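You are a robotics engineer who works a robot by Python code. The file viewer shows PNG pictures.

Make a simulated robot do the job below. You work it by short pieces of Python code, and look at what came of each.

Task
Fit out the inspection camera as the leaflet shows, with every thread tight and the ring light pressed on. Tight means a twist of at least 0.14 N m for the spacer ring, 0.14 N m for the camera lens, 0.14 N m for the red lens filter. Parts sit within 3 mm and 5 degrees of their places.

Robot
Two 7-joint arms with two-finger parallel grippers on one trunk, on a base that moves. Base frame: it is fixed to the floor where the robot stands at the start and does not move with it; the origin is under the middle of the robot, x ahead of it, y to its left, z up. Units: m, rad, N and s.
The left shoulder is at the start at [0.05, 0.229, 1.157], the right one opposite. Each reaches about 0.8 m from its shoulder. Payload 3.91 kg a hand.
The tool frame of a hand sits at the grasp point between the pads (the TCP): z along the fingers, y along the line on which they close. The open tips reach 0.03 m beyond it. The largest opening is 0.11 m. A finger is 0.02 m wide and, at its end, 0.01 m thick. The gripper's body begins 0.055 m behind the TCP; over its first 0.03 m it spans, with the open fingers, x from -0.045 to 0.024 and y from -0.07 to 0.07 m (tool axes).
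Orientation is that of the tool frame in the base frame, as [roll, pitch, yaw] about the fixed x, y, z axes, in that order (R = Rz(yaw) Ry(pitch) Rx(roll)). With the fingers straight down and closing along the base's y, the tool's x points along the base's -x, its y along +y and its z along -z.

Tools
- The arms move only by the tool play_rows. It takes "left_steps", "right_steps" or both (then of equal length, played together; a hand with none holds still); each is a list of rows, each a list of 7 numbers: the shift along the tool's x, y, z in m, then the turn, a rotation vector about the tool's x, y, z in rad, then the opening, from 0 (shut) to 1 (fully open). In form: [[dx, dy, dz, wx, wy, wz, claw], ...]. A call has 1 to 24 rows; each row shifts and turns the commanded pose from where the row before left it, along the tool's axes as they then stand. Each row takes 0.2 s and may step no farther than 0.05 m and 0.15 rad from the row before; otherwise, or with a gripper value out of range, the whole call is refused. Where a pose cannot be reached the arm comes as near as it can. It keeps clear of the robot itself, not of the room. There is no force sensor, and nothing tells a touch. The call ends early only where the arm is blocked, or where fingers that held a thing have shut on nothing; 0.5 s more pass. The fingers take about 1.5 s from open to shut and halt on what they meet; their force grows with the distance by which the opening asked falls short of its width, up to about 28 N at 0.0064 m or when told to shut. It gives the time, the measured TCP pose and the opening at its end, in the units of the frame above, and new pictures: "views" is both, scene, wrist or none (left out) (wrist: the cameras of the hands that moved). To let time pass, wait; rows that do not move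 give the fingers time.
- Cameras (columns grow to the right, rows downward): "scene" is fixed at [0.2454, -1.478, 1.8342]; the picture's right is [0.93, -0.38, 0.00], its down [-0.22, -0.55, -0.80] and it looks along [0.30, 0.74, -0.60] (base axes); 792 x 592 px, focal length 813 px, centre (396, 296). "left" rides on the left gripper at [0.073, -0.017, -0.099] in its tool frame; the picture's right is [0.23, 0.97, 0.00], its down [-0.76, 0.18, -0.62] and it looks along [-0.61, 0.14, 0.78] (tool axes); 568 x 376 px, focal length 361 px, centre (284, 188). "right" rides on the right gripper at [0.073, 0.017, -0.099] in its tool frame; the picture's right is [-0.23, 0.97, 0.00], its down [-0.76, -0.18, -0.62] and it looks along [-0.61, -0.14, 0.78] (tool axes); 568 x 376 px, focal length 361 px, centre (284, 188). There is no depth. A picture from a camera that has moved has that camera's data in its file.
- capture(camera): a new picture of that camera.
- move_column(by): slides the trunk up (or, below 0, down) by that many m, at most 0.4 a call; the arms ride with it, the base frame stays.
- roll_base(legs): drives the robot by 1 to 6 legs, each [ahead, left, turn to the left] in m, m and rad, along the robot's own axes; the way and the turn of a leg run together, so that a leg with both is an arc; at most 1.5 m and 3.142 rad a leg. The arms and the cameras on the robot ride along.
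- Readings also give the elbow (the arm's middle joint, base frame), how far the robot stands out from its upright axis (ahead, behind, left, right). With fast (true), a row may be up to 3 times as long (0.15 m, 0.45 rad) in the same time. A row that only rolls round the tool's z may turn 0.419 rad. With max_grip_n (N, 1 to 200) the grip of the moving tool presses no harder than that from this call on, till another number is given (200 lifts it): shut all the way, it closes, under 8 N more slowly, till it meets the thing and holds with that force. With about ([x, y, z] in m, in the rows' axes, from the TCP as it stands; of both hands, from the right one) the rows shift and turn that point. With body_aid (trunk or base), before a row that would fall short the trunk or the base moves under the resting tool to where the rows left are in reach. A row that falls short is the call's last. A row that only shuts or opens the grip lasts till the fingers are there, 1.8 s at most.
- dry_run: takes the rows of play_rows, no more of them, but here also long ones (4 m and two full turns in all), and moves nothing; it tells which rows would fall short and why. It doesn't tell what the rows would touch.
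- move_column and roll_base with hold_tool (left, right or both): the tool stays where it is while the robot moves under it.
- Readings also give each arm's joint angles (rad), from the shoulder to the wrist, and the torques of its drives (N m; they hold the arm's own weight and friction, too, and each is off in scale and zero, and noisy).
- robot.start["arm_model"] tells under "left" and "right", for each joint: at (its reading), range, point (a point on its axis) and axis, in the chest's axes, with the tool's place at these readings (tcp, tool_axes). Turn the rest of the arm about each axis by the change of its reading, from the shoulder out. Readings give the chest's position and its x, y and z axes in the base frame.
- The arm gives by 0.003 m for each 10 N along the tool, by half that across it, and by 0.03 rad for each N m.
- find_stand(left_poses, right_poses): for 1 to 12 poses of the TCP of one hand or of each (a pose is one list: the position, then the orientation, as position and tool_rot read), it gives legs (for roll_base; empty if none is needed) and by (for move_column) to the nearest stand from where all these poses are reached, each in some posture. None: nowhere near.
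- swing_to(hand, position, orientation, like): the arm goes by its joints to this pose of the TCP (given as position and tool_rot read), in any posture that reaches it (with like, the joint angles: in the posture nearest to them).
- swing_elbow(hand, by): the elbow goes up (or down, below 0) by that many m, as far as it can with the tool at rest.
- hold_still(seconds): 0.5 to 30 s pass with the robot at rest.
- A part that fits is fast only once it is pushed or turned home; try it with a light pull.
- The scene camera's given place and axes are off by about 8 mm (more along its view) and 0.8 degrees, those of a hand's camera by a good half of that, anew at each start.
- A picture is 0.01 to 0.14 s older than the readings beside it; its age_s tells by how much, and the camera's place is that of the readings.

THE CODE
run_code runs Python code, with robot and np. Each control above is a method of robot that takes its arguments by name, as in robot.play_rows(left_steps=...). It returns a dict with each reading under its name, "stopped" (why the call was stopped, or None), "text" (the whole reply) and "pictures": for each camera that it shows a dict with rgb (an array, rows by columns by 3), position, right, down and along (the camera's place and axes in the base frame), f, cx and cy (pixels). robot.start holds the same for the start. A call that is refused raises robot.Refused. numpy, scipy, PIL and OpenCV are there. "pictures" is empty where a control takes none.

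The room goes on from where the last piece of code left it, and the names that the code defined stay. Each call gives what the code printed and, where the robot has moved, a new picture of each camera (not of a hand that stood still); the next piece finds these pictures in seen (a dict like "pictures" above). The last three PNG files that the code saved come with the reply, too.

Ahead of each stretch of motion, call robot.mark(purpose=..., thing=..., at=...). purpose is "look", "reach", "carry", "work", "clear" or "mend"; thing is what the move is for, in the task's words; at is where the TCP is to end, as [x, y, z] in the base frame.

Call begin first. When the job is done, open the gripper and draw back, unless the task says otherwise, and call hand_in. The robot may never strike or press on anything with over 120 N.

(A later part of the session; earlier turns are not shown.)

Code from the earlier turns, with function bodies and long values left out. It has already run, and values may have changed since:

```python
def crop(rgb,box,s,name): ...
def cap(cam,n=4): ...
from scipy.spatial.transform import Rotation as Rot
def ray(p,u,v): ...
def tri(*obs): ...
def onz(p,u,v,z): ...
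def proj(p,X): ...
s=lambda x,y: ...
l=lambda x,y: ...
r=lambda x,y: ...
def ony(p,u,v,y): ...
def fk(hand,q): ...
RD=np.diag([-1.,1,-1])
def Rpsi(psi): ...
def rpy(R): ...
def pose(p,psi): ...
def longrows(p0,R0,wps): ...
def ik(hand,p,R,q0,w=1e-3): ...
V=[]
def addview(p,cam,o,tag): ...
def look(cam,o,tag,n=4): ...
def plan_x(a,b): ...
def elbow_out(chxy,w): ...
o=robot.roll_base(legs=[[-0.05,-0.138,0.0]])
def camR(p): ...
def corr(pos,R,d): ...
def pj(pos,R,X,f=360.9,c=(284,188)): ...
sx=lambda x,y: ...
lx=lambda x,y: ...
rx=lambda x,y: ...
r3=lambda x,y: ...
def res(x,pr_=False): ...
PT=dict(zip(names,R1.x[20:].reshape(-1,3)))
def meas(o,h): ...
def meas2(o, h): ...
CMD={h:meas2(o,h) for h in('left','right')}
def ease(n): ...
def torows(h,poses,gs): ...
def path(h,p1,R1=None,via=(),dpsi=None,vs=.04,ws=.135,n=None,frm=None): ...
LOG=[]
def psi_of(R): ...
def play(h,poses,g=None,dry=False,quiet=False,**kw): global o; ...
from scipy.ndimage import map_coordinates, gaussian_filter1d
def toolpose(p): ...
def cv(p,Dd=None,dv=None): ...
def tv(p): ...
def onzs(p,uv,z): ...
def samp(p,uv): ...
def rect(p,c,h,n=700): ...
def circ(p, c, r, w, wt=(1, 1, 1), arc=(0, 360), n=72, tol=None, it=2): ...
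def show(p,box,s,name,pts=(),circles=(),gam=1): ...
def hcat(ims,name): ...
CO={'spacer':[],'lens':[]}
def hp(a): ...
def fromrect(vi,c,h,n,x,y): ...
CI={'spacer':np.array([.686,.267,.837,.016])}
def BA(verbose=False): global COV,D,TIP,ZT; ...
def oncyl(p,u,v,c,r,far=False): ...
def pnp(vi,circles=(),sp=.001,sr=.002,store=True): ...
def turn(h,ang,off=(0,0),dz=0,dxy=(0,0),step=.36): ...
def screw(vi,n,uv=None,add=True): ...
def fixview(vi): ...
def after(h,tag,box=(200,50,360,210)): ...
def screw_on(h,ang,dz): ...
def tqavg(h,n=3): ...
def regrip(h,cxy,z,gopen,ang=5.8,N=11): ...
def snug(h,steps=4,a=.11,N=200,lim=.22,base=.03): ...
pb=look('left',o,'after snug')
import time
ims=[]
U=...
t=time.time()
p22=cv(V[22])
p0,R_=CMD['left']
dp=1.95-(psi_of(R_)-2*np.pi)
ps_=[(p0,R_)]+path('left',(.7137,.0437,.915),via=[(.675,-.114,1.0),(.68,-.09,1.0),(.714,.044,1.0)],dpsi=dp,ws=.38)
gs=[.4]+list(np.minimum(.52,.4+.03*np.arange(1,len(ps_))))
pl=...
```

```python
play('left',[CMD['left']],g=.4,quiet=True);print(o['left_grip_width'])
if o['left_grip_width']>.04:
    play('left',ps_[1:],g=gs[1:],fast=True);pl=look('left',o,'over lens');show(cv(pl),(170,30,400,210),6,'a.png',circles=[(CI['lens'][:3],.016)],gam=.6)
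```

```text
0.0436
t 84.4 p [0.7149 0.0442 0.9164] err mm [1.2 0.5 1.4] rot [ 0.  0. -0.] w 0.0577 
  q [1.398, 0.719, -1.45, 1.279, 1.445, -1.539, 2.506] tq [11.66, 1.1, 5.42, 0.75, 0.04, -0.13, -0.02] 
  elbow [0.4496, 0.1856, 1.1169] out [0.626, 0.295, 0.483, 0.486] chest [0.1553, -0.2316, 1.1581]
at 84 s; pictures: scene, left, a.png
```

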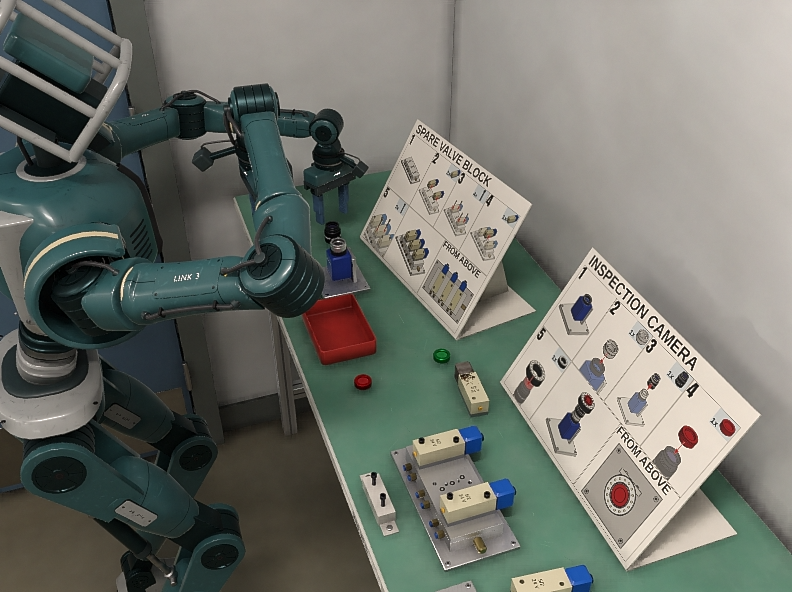

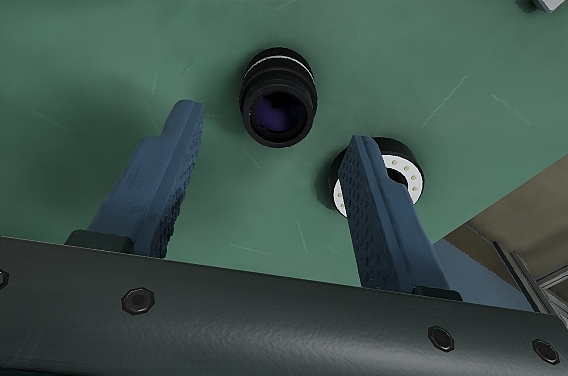

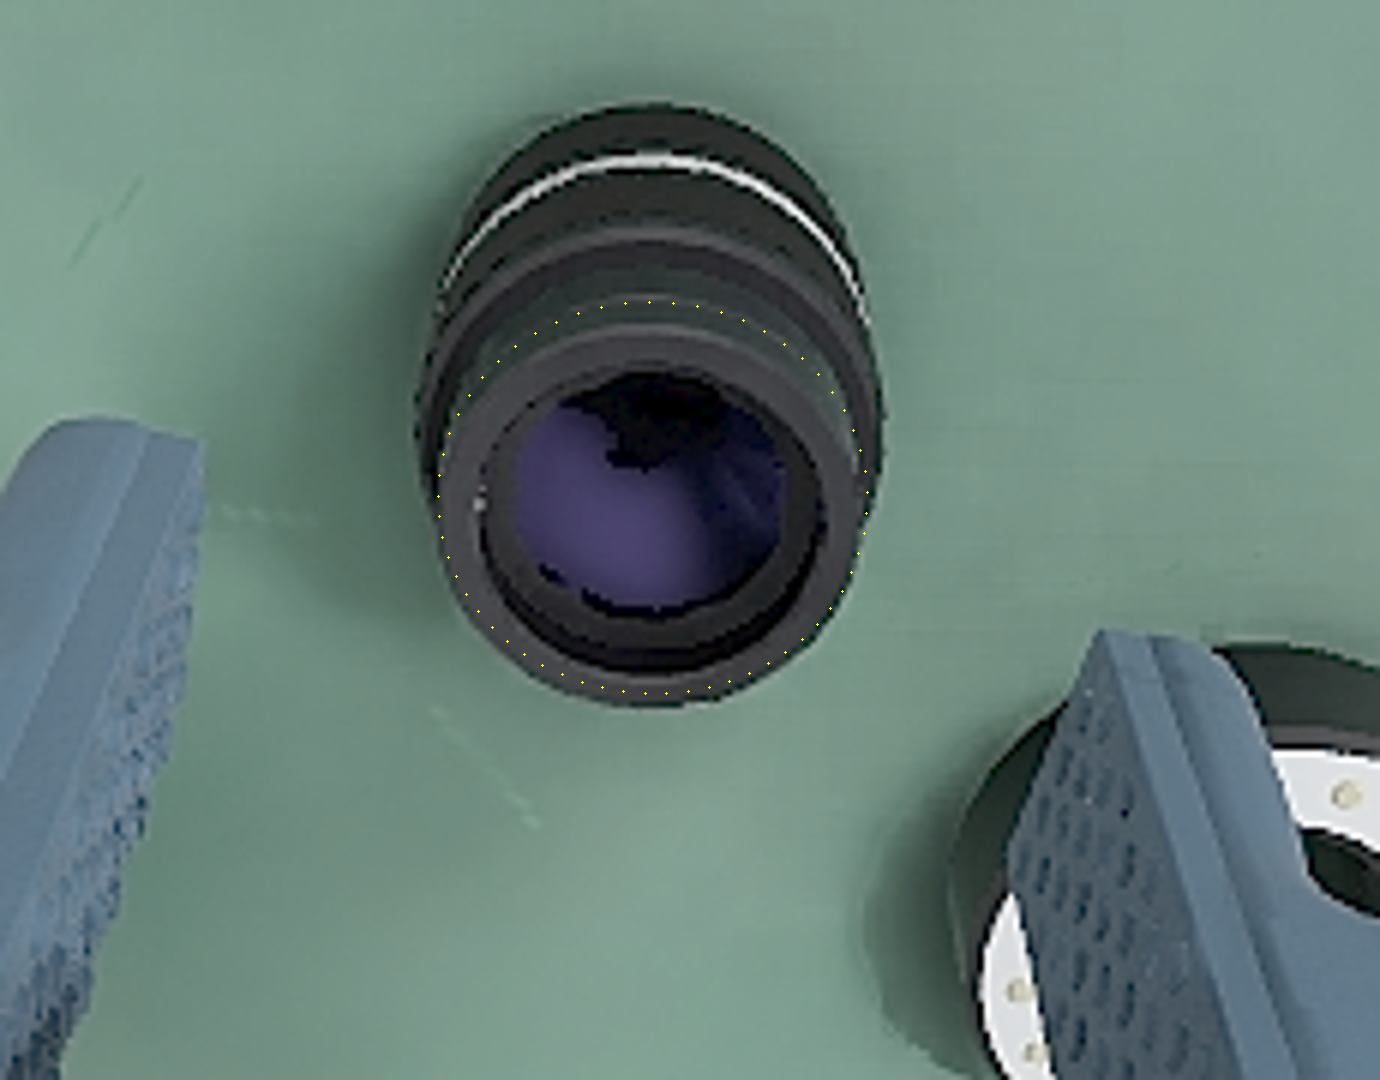

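```python
vi=len(V)-1
U,c,r_=circ(cv(pl),CI['lens'][:3],.016,.002,wt=(0,1,0),arc=(40,210));CO['lens'].append((vi,U))
U,c,r_=circ(cv(pl),CI['lens'][:3],.013,.0015,wt=(1,1,0),arc=(20,230))
U,c,r_=circ(cv(pl),CI['ring'][:3],.0272,.002,wt=(-1,0,-1),arc=(195,285));CO['ring'].append((vi,U))
BA();T=cv(pl)['TT'];d=CI['lens'][:3]-T[0];print(T[0],d,T[1][:,2])
tgt=CMD['left'][0]+np.r_[d[:2],.8625-T[0][2]]
play('left',path('left',tgt,n=5),g=[.52,.5,.48,.46,.44],quiet=True)
pa=look('left',o,'at lens');U,c,r_=circ(cv(pa),CI['lens'][:3],.016,.002,wt=(0,1,0),arc=(55,175));CO['lens'].append((len(V)-1,U))
play('left',[CMD['left']],g=0,max_grip_n=20)
pl=look('left',o,'grip lens');BA();T=cv(pa)['TT'];hl=RD@T[1].T@(CI['lens'][:3]-T[0]);print(hl)
U2,c,r_=circ(tv(pl),hl,.016,.0015,wt=(0,1,0),arc=(-55,55))
hcat([show(pa,(200,80,360,250),5,None,[U],gam=.6),show(pl,(200,80,360,250),5,None,[U2],gam=.6)],'a.png')
```

```text
circle [0.7132 0.0449 0.865 ] r 16.06 n 72 rms px 0.17
circle [0.7131 0.0451 0.865 ] r 12.83 n 63 rms px 0.16
circle [0.6262 0.0635 0.838 ] r 27.17 n 72 rms px 0.14
fl 2 [-1.   0.2]; 
D {'scene': array([-3.1, -2.5,  0.6,  3.1,  4.3,  8.6]), 'left': array([ 2.5, -1. ,  2.5,  4.1,  3.9,  4.1]), 'right': array([-3.3,  3.1,  4.9,  6.1,  1.4,  6.7])} sd left [0.1 0.5 0.6 1.1 0.8 0.8] right [0.2 0.5 0.7 1.4 1.1 1.4]
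hw,tip,zt 0.0095 0.0281 0.8207 [0.0001 0.0008 0.001 ]
spacer [0.6853 0.2669 0.8389 0.0158] [0.25 0.35 0.96 0.07]
mount [ 0.6756 -0.1147  0.9073  0.0176] [0.16 0.16 0.82 0.06]
lens [0.7137 0.0437 0.865  0.0159] [0.15 0.22 0.81 0.08]
ring [0.627  0.0621 0.8381 0.0272] [0.23 0.24 0.81 0.08]
[0.7152 0.0429 0.9154] [-0.0014  0.0008 -0.0504] [-0.0006  0.0001 -1.    ]
circle [0.7133 0.0447 0.865 ] r 15.68 n 72 rms px 0.21
t 86.8 p [0.713  0.0447 0.8616] err mm [ 0.8  0.2 -0.5] rot [-0.     0.004  0.001] w 0.0361 
  q [1.302, 0.698, -1.461, 1.236, 1.4, -1.447, 2.491] tq [12.03, 0.91, 5.8, 0.91, 0.05, -0.08, 0.06] 
  elbow [0.45, 0.1817, 1.0908] out [0.625, 0.295, 0.477, 0.486] chest [0.1553, -0.2315, 1.1581]
fl 2 [-1.1  0.2]; 
D {'scene': array([-3. , -2.5,  0.6,  3.2,  4.3,  8.6]), 'left': array([ 2.5, -1.1,  2.5,  3.7,  3.9,  3.9]), 'right': array([-3.3,  3.1,  4.9,  6. ,  1.5,  6.7])} sd left [0.1 0.5 0.6 1.1 0.8 0.8] right [0.2 0.5 0.7 1.4 1.1 1.4]
hw,tip,zt 0.0095 0.0282 0.8207 [0.0001 0.0008 0.001 ]
spacer [0.6853 0.2669 0.8389 0.0158] [0.25 0.35 0.96 0.07]
mount [ 0.6756 -0.1147  0.9073  0.0176] [0.16 0.16 0.82 0.06]
lens [0.7137 0.0438 0.8651 0.0159] [0.15 0.22 0.81 0.08]
ring [0.627  0.0622 0.8381 0.0272] [0.23 0.23 0.8  0.08]
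[-0.0009 -0.0001  0.0038]
circle [-0.0006  0.0001  0.0038] r 15.60 n 72 rms px 0.18
at 87 s; pictures: scene, left, a.png
```

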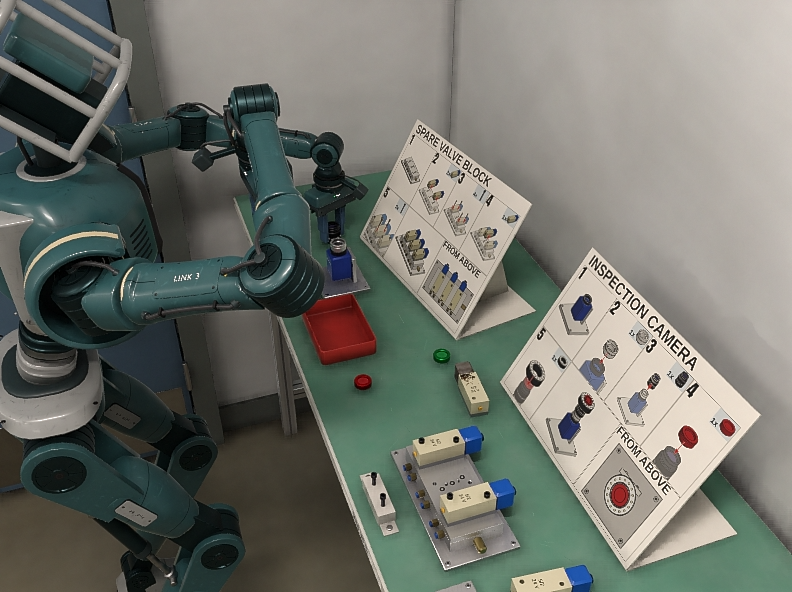

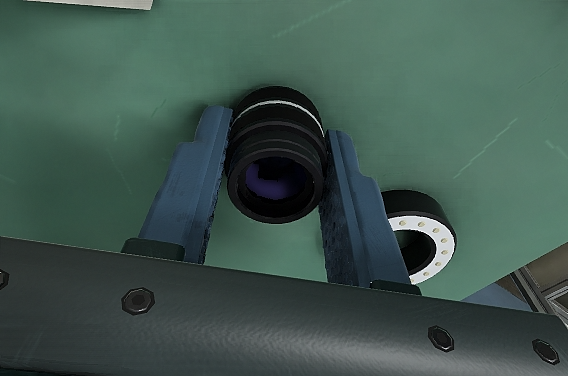

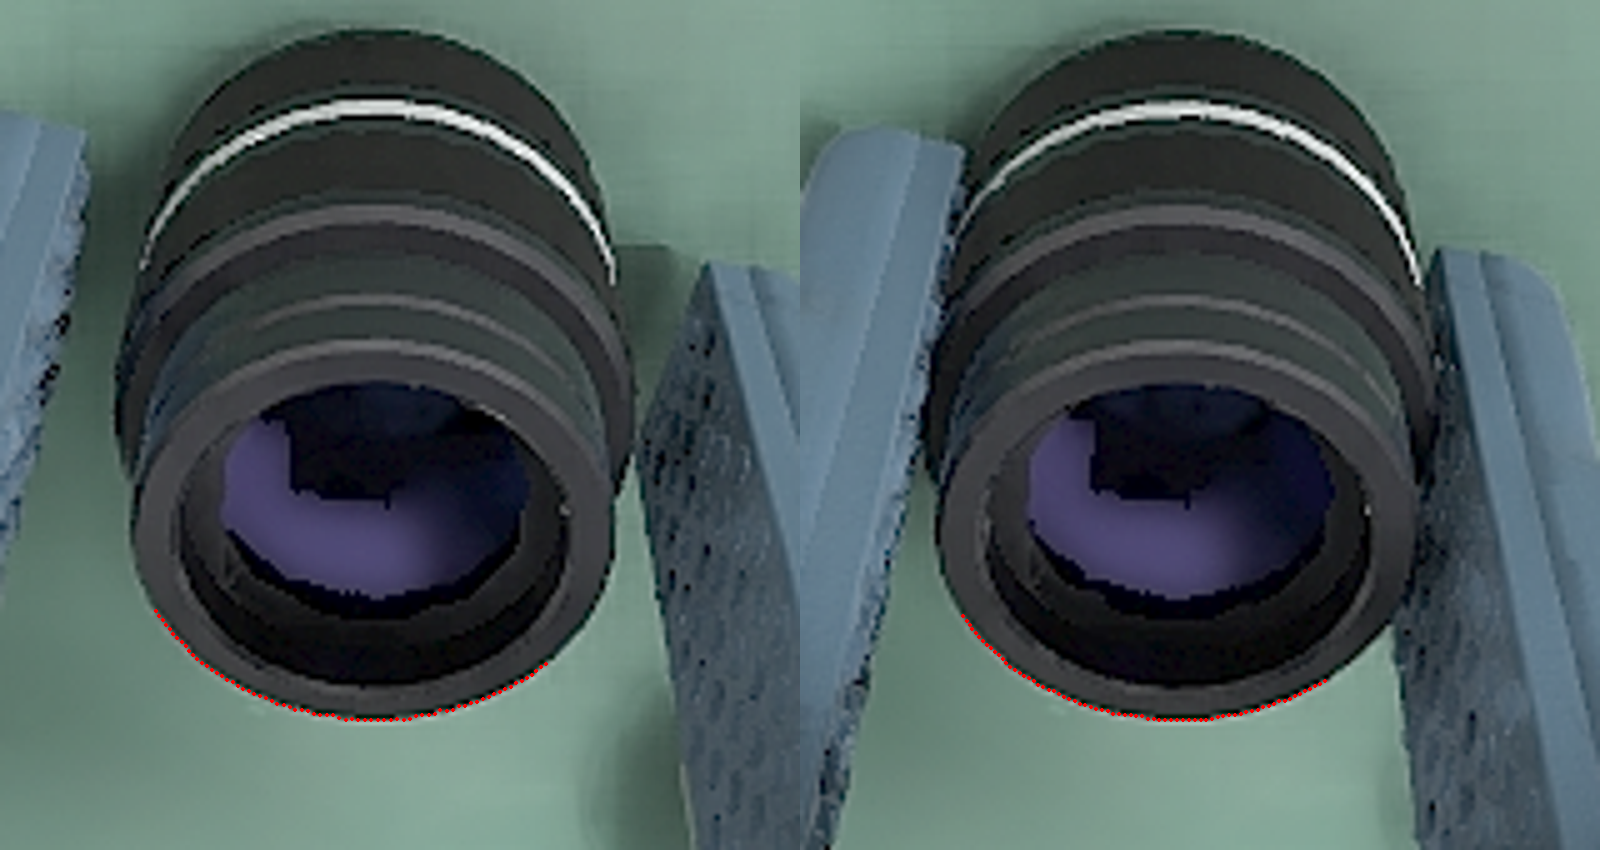

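```python
Ui,c,r_=circ(tv(pl),hl,.0128,.001,wt=(1,1,0))
Ub,cb,rb=circ(tv(pa),(-.0008,0,-.0362),.018,.0015,wt=(0,1,0),arc=(125,255));print('near edge',cb[0]-rb)
Uo,c,r_=circ(tv(pl),hl,.0158,.0008,wt=(-1,-1,-1),arc=(130,250));print('near edge top',c[0]-r_)
robot.mark(purpose='carry',thing='camera lens',at=[0.6756,-0.1147,0.963])
HO=np.array([-.0008,0,0]);Rf=CMD['left'][1]@RD
tgt=np.r_[CI['mount'][:2]-(Rf@HO)[:2],.9695]-np.array([.0007,-.0003,0])
ps_=path('left',tgt,via=[(.713,.044,1.0),(.705,.0,1.02),(.675,-.114,1.03)])
if 'every row' in play('left',ps_,dry=True):
    play('left',ps_);pl=after('left','lens near',box=(195,60,365,230))
    U2,c,r_=circ(tv(pl),hl,.0128,.001,wt=(1,1,0))
```

```text
circle [-0.0008  0.0001  0.0038] r 12.75 n 66 rms px 0.28
circle [-0.0011 -0.0004 -0.0362] r 18.39 n 72 rms px 0.13
near edge -0.019442249183692126
circle [-0.0007  0.0001  0.0038] r 15.95 n 68 rms px 0.18
near edge top -0.01660340074610058
10 every row is in reach
t 89.3 p [ 0.6756 -0.1132  0.969 ] err mm [ 1.   0.5 -0.5] rot [0.    0.001 0.002] w 0.0361 
  q [1.484, 0.48, -1.433, 1.457, 1.484, -1.66, 2.923] tq [12.22, -0.35, 6.34, 0.36, 0.04, 0.03, 0.03] 
  elbow [0.4915, 0.1242, 1.1318] out [0.587, 0.295, 0.42, 0.485] chest [0.1562, -0.2314, 1.1565]
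fl 29 [183.53  68.05] [-0.8  0.2] score 110
nr 29 [378.9  31.7] [-0.1 -0.1] score 93
dv [-0.1  0.3  0.8 -0.3  0.   0.4] true tcp [ 0.6752 -0.1135  0.9681] tilt [-0.0018 -0.    ] mount in tool [ -1.3  -0.  -60.8]
circle [-0.0009  0.0001  0.0038] r 12.75 n 65 rms px 0.25
at 89 s; pictures: scene, left, a.png
```

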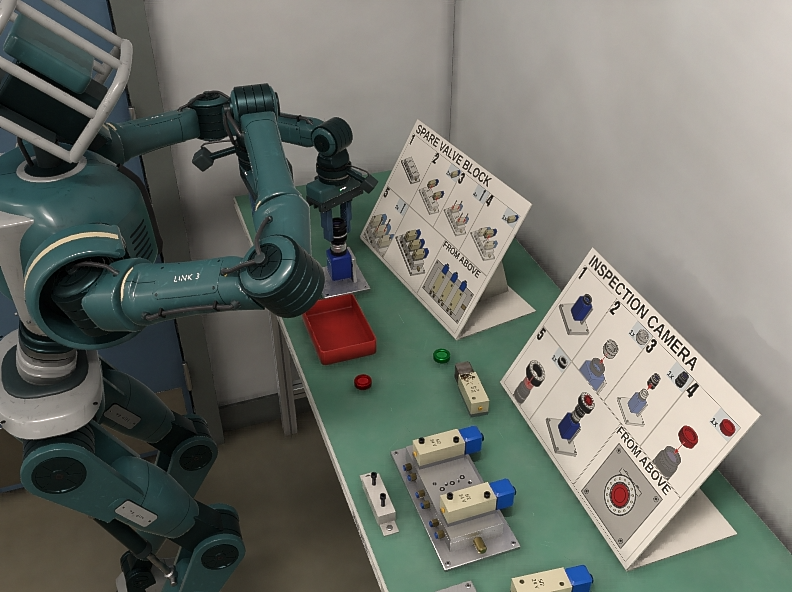

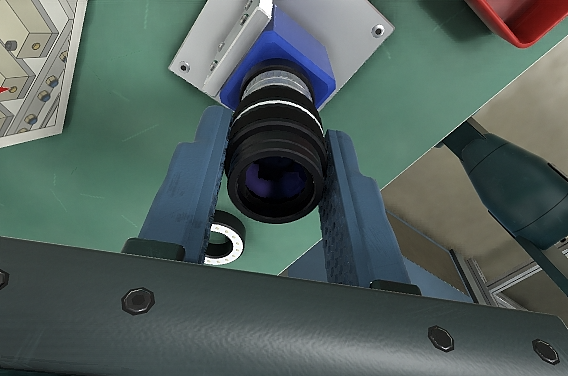

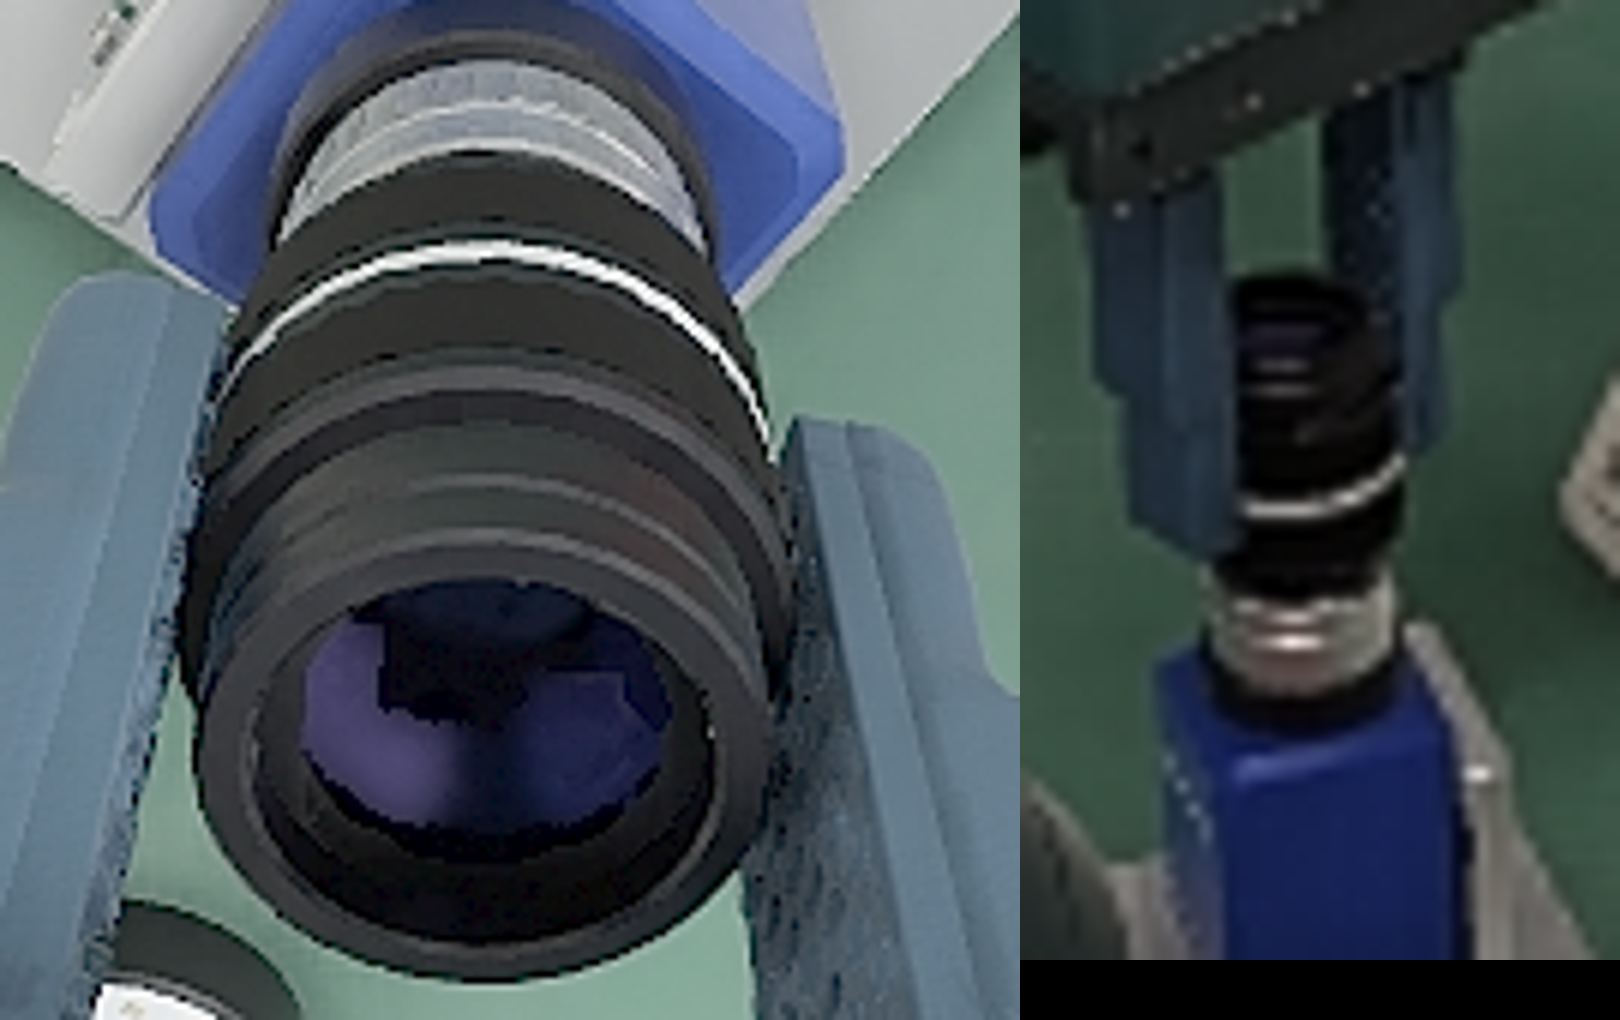

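```python
p0,R_=CMD['left'];d=Rf@np.array([-.0002,0,0])
play('left',[(p0+d+[0,0,-z],R_) for z in(.002,.0045,.0065,.008)]);pl=after('left','lens set',box=(195,60,365,230))
U2,c,r_=circ(tv(pl),hl,.0128,.001,wt=(1,1,0))
```

```text
t 90.3 p [ 0.6748 -0.114   0.964 ] err mm [ 0.1 -0.2  2.5] rot [0.001 0.003 0.001] w 0.0361 
  q [1.475, 0.476, -1.435, 1.45, 1.478, -1.655, 2.918] tq [10.93, -1.35, 4.94, 0.48, -0.37, 0.43, 0.1] 
  elbow [0.4917, 0.1202, 1.1302] out [0.587, 0.295, 0.42, 0.485] chest [0.1546, -0.2315, 1.1566]
fl 30 [181.58  70.51] [ 0.3 -0.5] score 117
nr 30 [379.76  33.76] [ 0.5 -0.5] score 79
dv [-0.3 -0.2 -0.   0.2 -0.2 -0.2] true tcp [ 0.6751 -0.1138  0.9638] tilt [-0.0031  0.0009] mount in tool [ -1.1  -0.3 -56.5]
circle [-0.0009  0.0001  0.0038] r 12.75 n 68 rms px 0.28
at 90 s; pictures: scene, left, a.png
```

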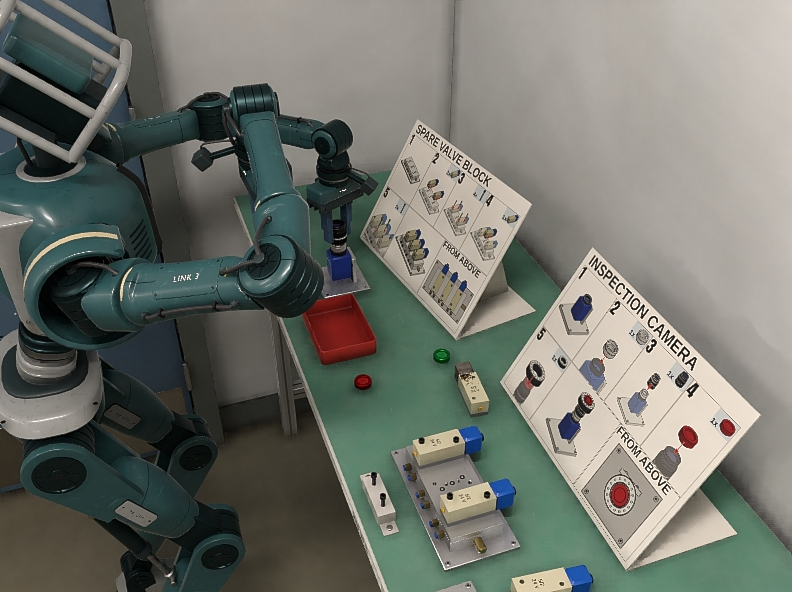

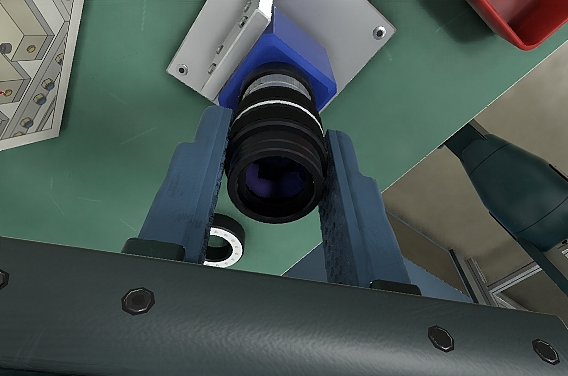

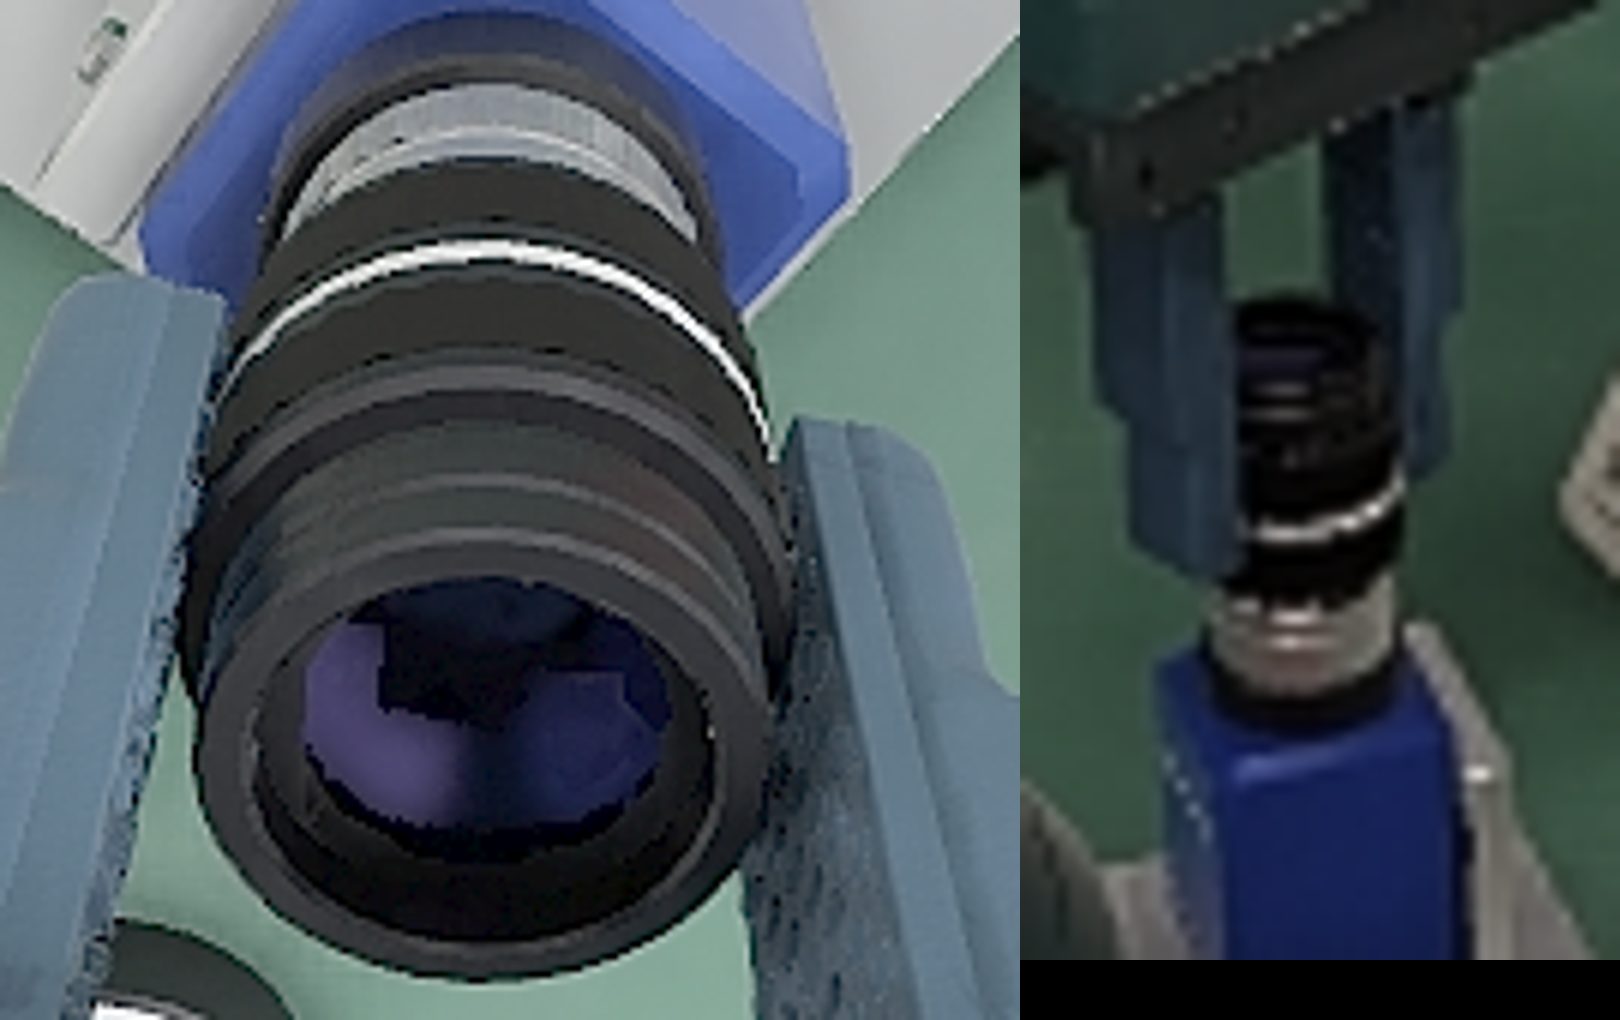

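```python
robot.mark(purpose='work',thing='camera lens',at=[0.6756,-0.1147,0.961])
ps_=turn('left',5.8,off=(-.0009,0),dz=-.0013,dxy=(.0003,0),step=.36)
if 'every row' in play('left',ps_,dry=True):
    play('left',ps_);pl=after('left','lens turn1',box=(195,60,365,230));U2,c,r_=circ(tv(pl),hl,.0128,.001,wt=(1,1,0))
    p0,R_=CMD['left']
    play('left',[(p0+[0,0,.003],R_),(p0+[0,0,.006],R_)]);pl=after('left','lens pull',box=(195,60,365,230));U2,c,r_=circ(tv(pl),hl,.0128,.001,wt=(1,1,0))
```

```text
18 every row is in reach
t 94.3 p [ 0.6743 -0.114   0.9633] err mm [-0.3  0.1  3.1] rot [-0.     0.004  0.005] w 0.0361 
  q [1.536, 0.483, -1.527, 1.454, 1.541, -1.597, -2.873] tq [10.15, -0.37, 4.7, -0.86, -0.54, 0.34, 0.05] 
  elbow [0.4885, 0.1228, 1.1423] out [0.612, 0.295, 0.418, 0.485] chest [0.1554, -0.2316, 1.1558]
fl 31 [175.68  20.34] [1.  1.1] score 94
nr 31 [369.53  82.46] [1.  0.9] score 106
dv [ 0.3 -0.6  0.4  0.3  0.2  0.2] true tcp [ 0.6748 -0.1141  0.963 ] tilt [-0.0036 -0.0002] mount in tool [ -1.2  -0.2 -55.7]
circle [-0.0009  0.0001  0.0038] r 12.78 n 65 rms px 0.30
t 94.8 p [ 0.6745 -0.1141  0.9634] err mm [-0.1  0.  -2.8] rot [0.001 0.007 0.003] w 0.0361 
  q [1.536, 0.482, -1.525, 1.452, 1.543, -1.6, -2.875] tq [14.99, 0.31, 7.75, -0.95, -0.81, 0.14, -0.03] 
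  elbow [0.4908, 0.1215, 1.1458] out [0.612, 0.295, 0.418, 0.485] chest [0.1559, -0.2315, 1.1556]
fl 32 [175.23  20.13] [0.2 0.6] score 95
nr 32 [369.64  81.87] [0.5 0.6] score 103
dv [ 0.1 -0.2  0.5  0.1  0.1  0.2] true tcp [ 0.6749 -0.1141  0.9627] tilt [-0.0065  0.0005] mount in tool [ -1.3  -0.2 -55.4]
circle [-0.0009  0.0001  0.0038] r 12.77 n 62 rms px 0.28
at 95 s; pictures: scene, left, a.png
```

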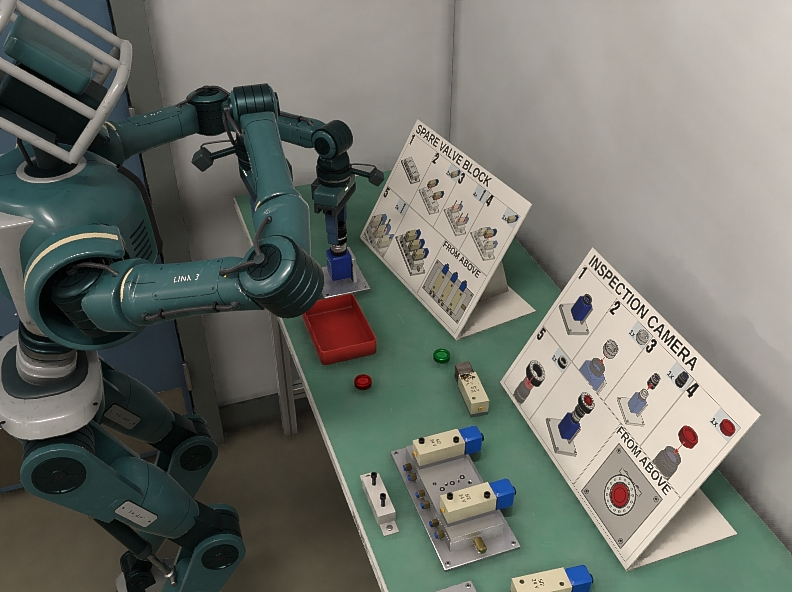

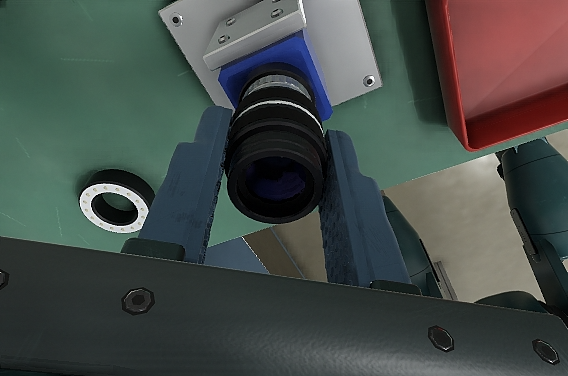

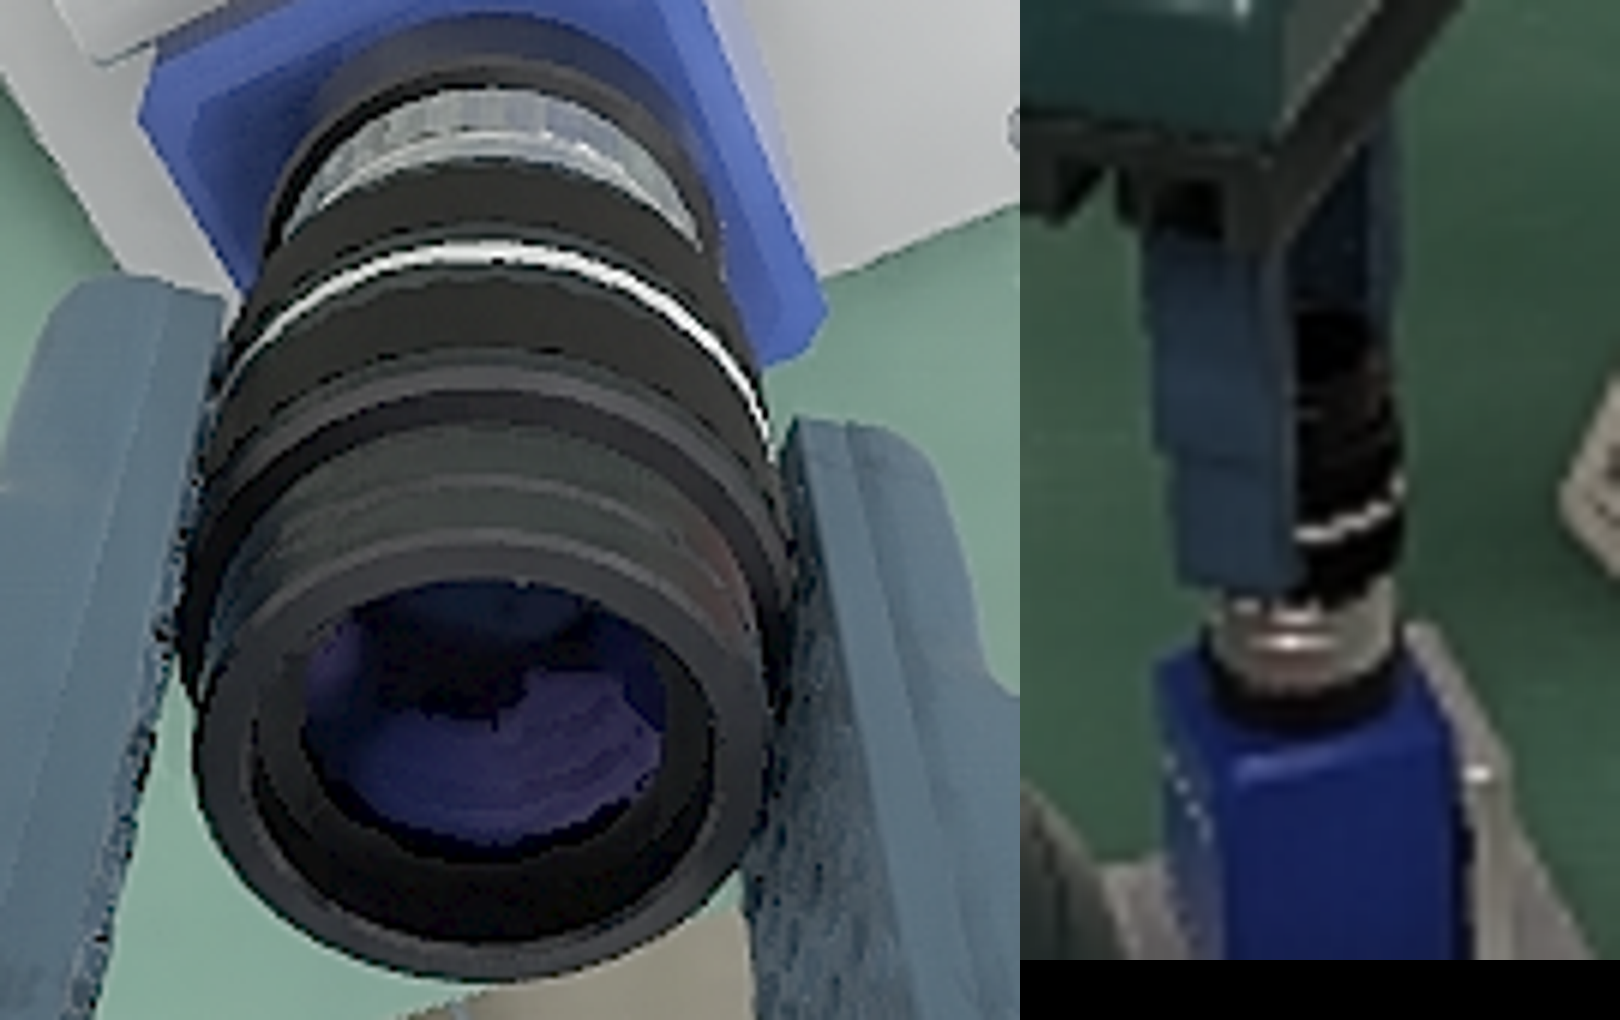

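```python
import io,contextlib
def quiet(f,*a,**k):
    with contextlib.redirect_stdout(io.StringIO()): return f(*a,**k)
def edge_v(p,v0,v1,sgn,u0=277,hw=16):
    us=np.arange(u0-hw,u0+hw+1)+.5;vs=np.arange(v0,v1,.1);I=samp(p,np.stack(np.meshgrid(us,vs,indexing='ij'),-1)).mean(-1)
    G=sgn*np.gradient(gaussian_filter1d(I,5,axis=1,mode='nearest'),axis=1);j=[]
    for g in G:
        k=np.argmax(g>.6*g.max());j.append(k+np.argmax(g[k:k+15]))
    a=np.polyfit(us-u0,vs[j],2);return a[2]-a[1]**2/4/a[0]
def lensgap(p):
    a=edge_v(p,68,84,1);b=edge_v(p,a+5,a+19,-1);print('spacer band px %.2f'%(b-a),round(a,2),round(b,2));return b-a
for i in(30,31,32): lensgap(V[i])
CMDz=.9634;p0,R_=CMD['left'];play('left',[(np.r_[p0[:2],CMDz],R_)],quiet=True)
CXY=(.6752,-.1147)
for s_ in range(3):
    regrip('left',CXY,.9625-.0007*s_,.42,N=20)
    tq=screw_on('left',5.8,-.00075)
    pl=quiet(after,'left','lens turn',box=(195,60,365,230));lensgap(pl)
    if tq<-.07 or o['stopped']: break
```

```text
spacer band px 10.79 74.11 84.91
spacer band px 9.94 74.88 84.82
spacer band px 9.87 74.76 84.63
t 100.5 p [ 0.6752 -0.114   0.9614] err mm [-0.   0.7 -1.1] rot [ 0.002 -0.001 -0.004] w 0.0361 
  q [1.463, 0.476, -1.429, 1.456, 1.463, -1.651, 2.918] tq [12.27, 0.33, 5.49, 0.89, 0.04, 0.0, 0.02] 
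  elbow [0.4913, 0.1229, 1.1304] out [0.587, 0.295, 0.419, 0.486] chest [0.1556, -0.2315, 1.1579]
t 104.2 q7 -2.883 tq7 -0.01 lag -0.008 err [ 0.  0. -1.] z 0.9607 w 0.0361 elbow [0.4894, 0.1236, 1.1477]
spacer band px 10.37 79.79 90.17
t 108.9 p [ 0.6755 -0.1146  0.9613] err mm [ 0.3  0.1 -0.5] rot [0.001 0.003 0.002] w 0.0358 
  q [1.466, 0.475, -1.435, 1.45, 1.47, -1.649, 2.92] tq [11.9, 0.25, 6.29, 0.43, -0.09, -0.07, 0.14] 
  elbow [0.4907, 0.1199, 1.1296] out [0.588, 0.295, 0.419, 0.486] chest [0.1555, -0.2316, 1.1576]
t 112.5 q7 -2.876 tq7 -0.04 lag 0.000 err [-0.2 -0.4 -0.4] z 0.9607 w 0.0357 elbow [0.4932, 0.1228, 1.1466]
spacer band px 9.69 79.84 89.53
t 117.7 p [ 0.6762 -0.1151  0.9623] err mm [ 1.  -0.4  1.2] rot [-0.002 -0.    -0.   ] w 0.0358 
  q [1.464, 0.475, -1.429, 1.45, 1.466, -1.649, 2.916] tq [12.54, 1.11, 5.97, 0.35, -0.9, 0.24, 0.05] 
  elbow [0.4881, 0.1223, 1.1299] out [0.587, 0.295, 0.419, 0.486] chest [0.1552, -0.2316, 1.158]
t 121.4 q7 -2.883 tq7 0.01 lag -0.007 err [ 0.3 -0.2  0.6] z 0.9609 w 0.0358 elbow [0.489, 0.1223, 1.1455]
spacer band px 8.91 81.05 89.96
at 121 s; pictures: scene, a.png
```

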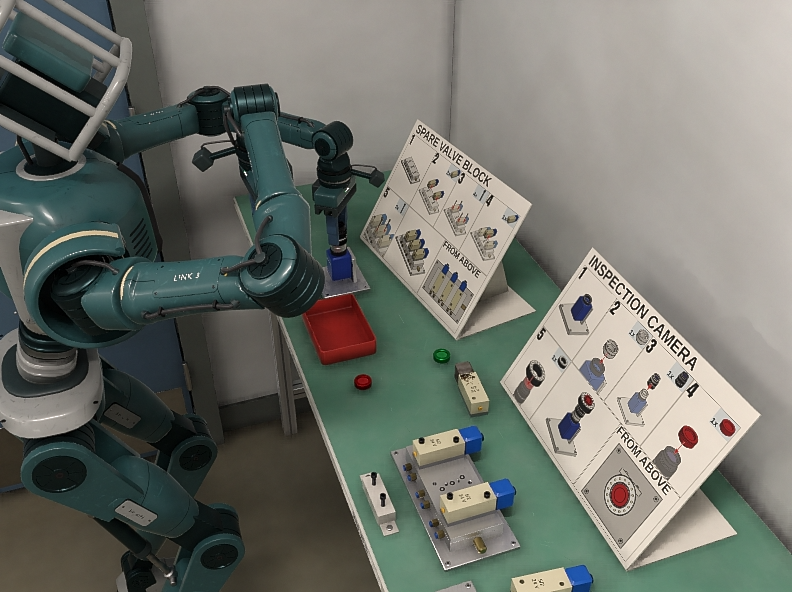

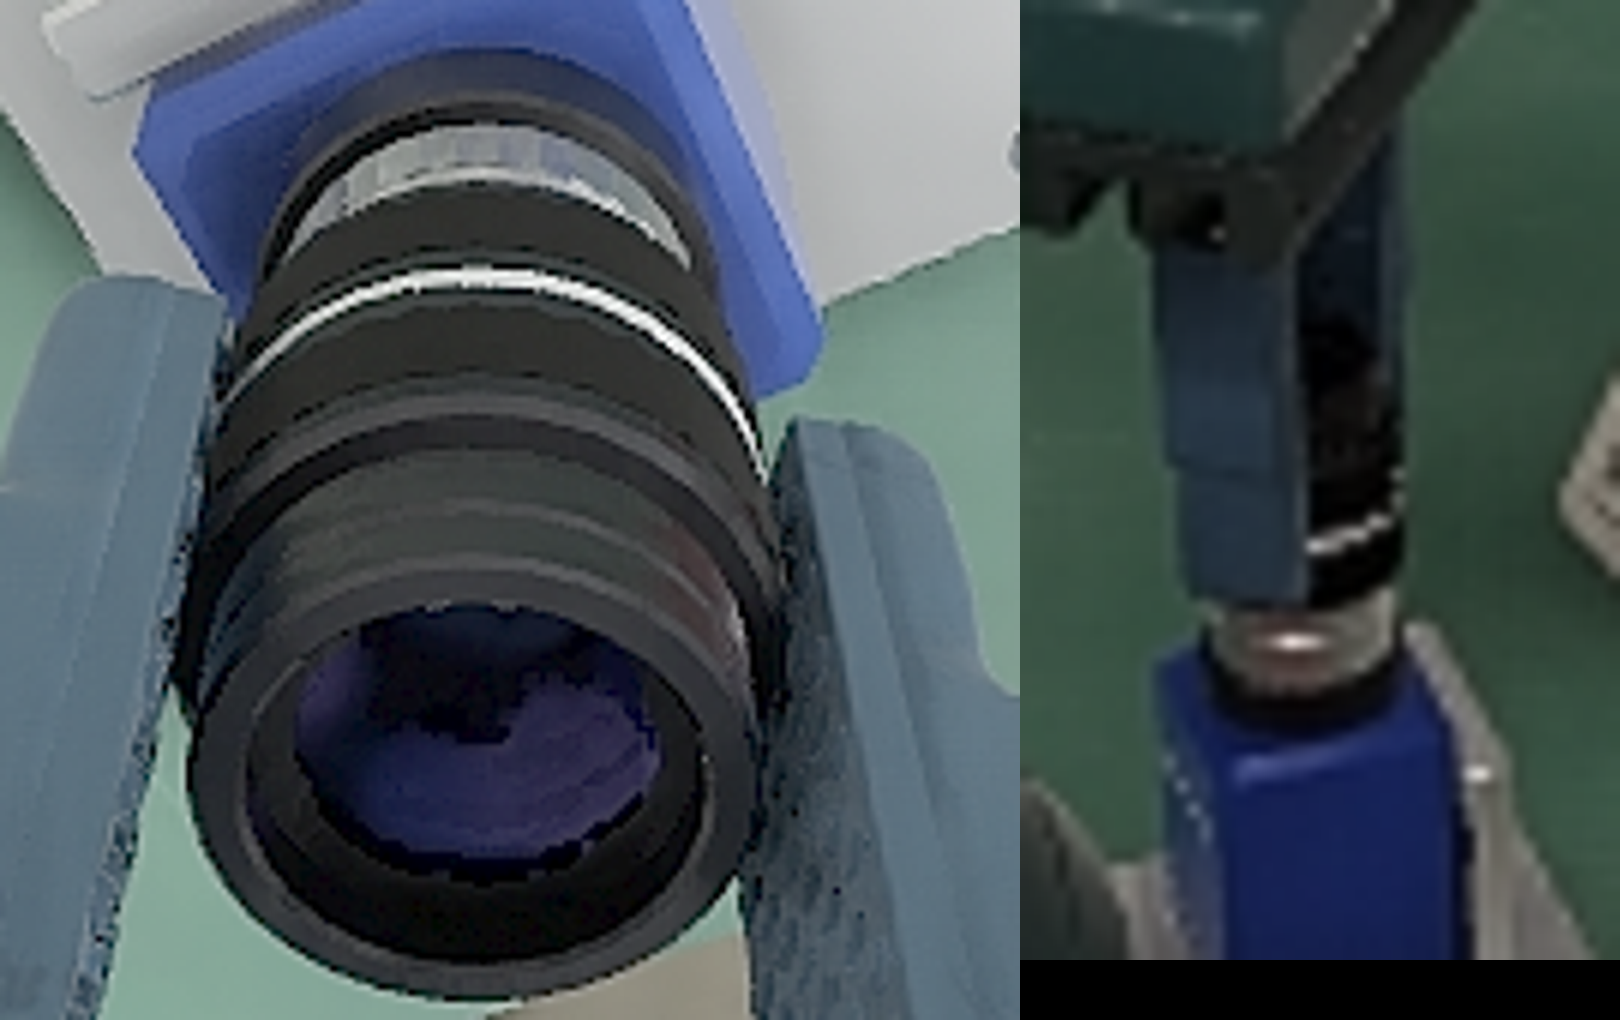

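```python
regrip('left',(.6749,-.1146),.9595,.42,N=24);w0=o['left_grip_width']
for k in range(4):
    tq=screw_on('left',1.45,-.00019)
    if tq<-.06 or abs(o['left_grip_width']-w0)>.00035 or o['stopped']: break
pl=quiet(after,'left','lens turn',box=(195,60,365,230));lensgap(pl)
```

```text
t 126.3 p [ 0.6755 -0.1148  0.961 ] err mm [ 0.6 -0.2  1.5] rot [ 0.003  0.003 -0.003] w 0.0357 
  q [1.468, 0.473, -1.438, 1.447, 1.471, -1.648, 2.915] tq [12.43, -0.59, 6.04, 0.23, -0.43, 0.24, 0.0] 
  elbow [0.4906, 0.1194, 1.1309] out [0.587, 0.295, 0.418, 0.486] chest [0.1549, -0.2312, 1.1585]
t 127.7 q7 1.466 tq7 -0.03 lag -0.003 err [ 0.7 -0.2  1.5] z 0.9608 w 0.0357 elbow [0.4922, 0.1232, 1.1405]
t 129.0 q7 0.023 tq7 -0.11 lag -0.001 err [ 1.9 -0.6  0.9] z 0.9601 w 0.0359 elbow [0.494, 0.1229, 1.1429]
spacer band px 8.84 78.22 87.05
at 129 s; pictures: scene, left, a.png
```

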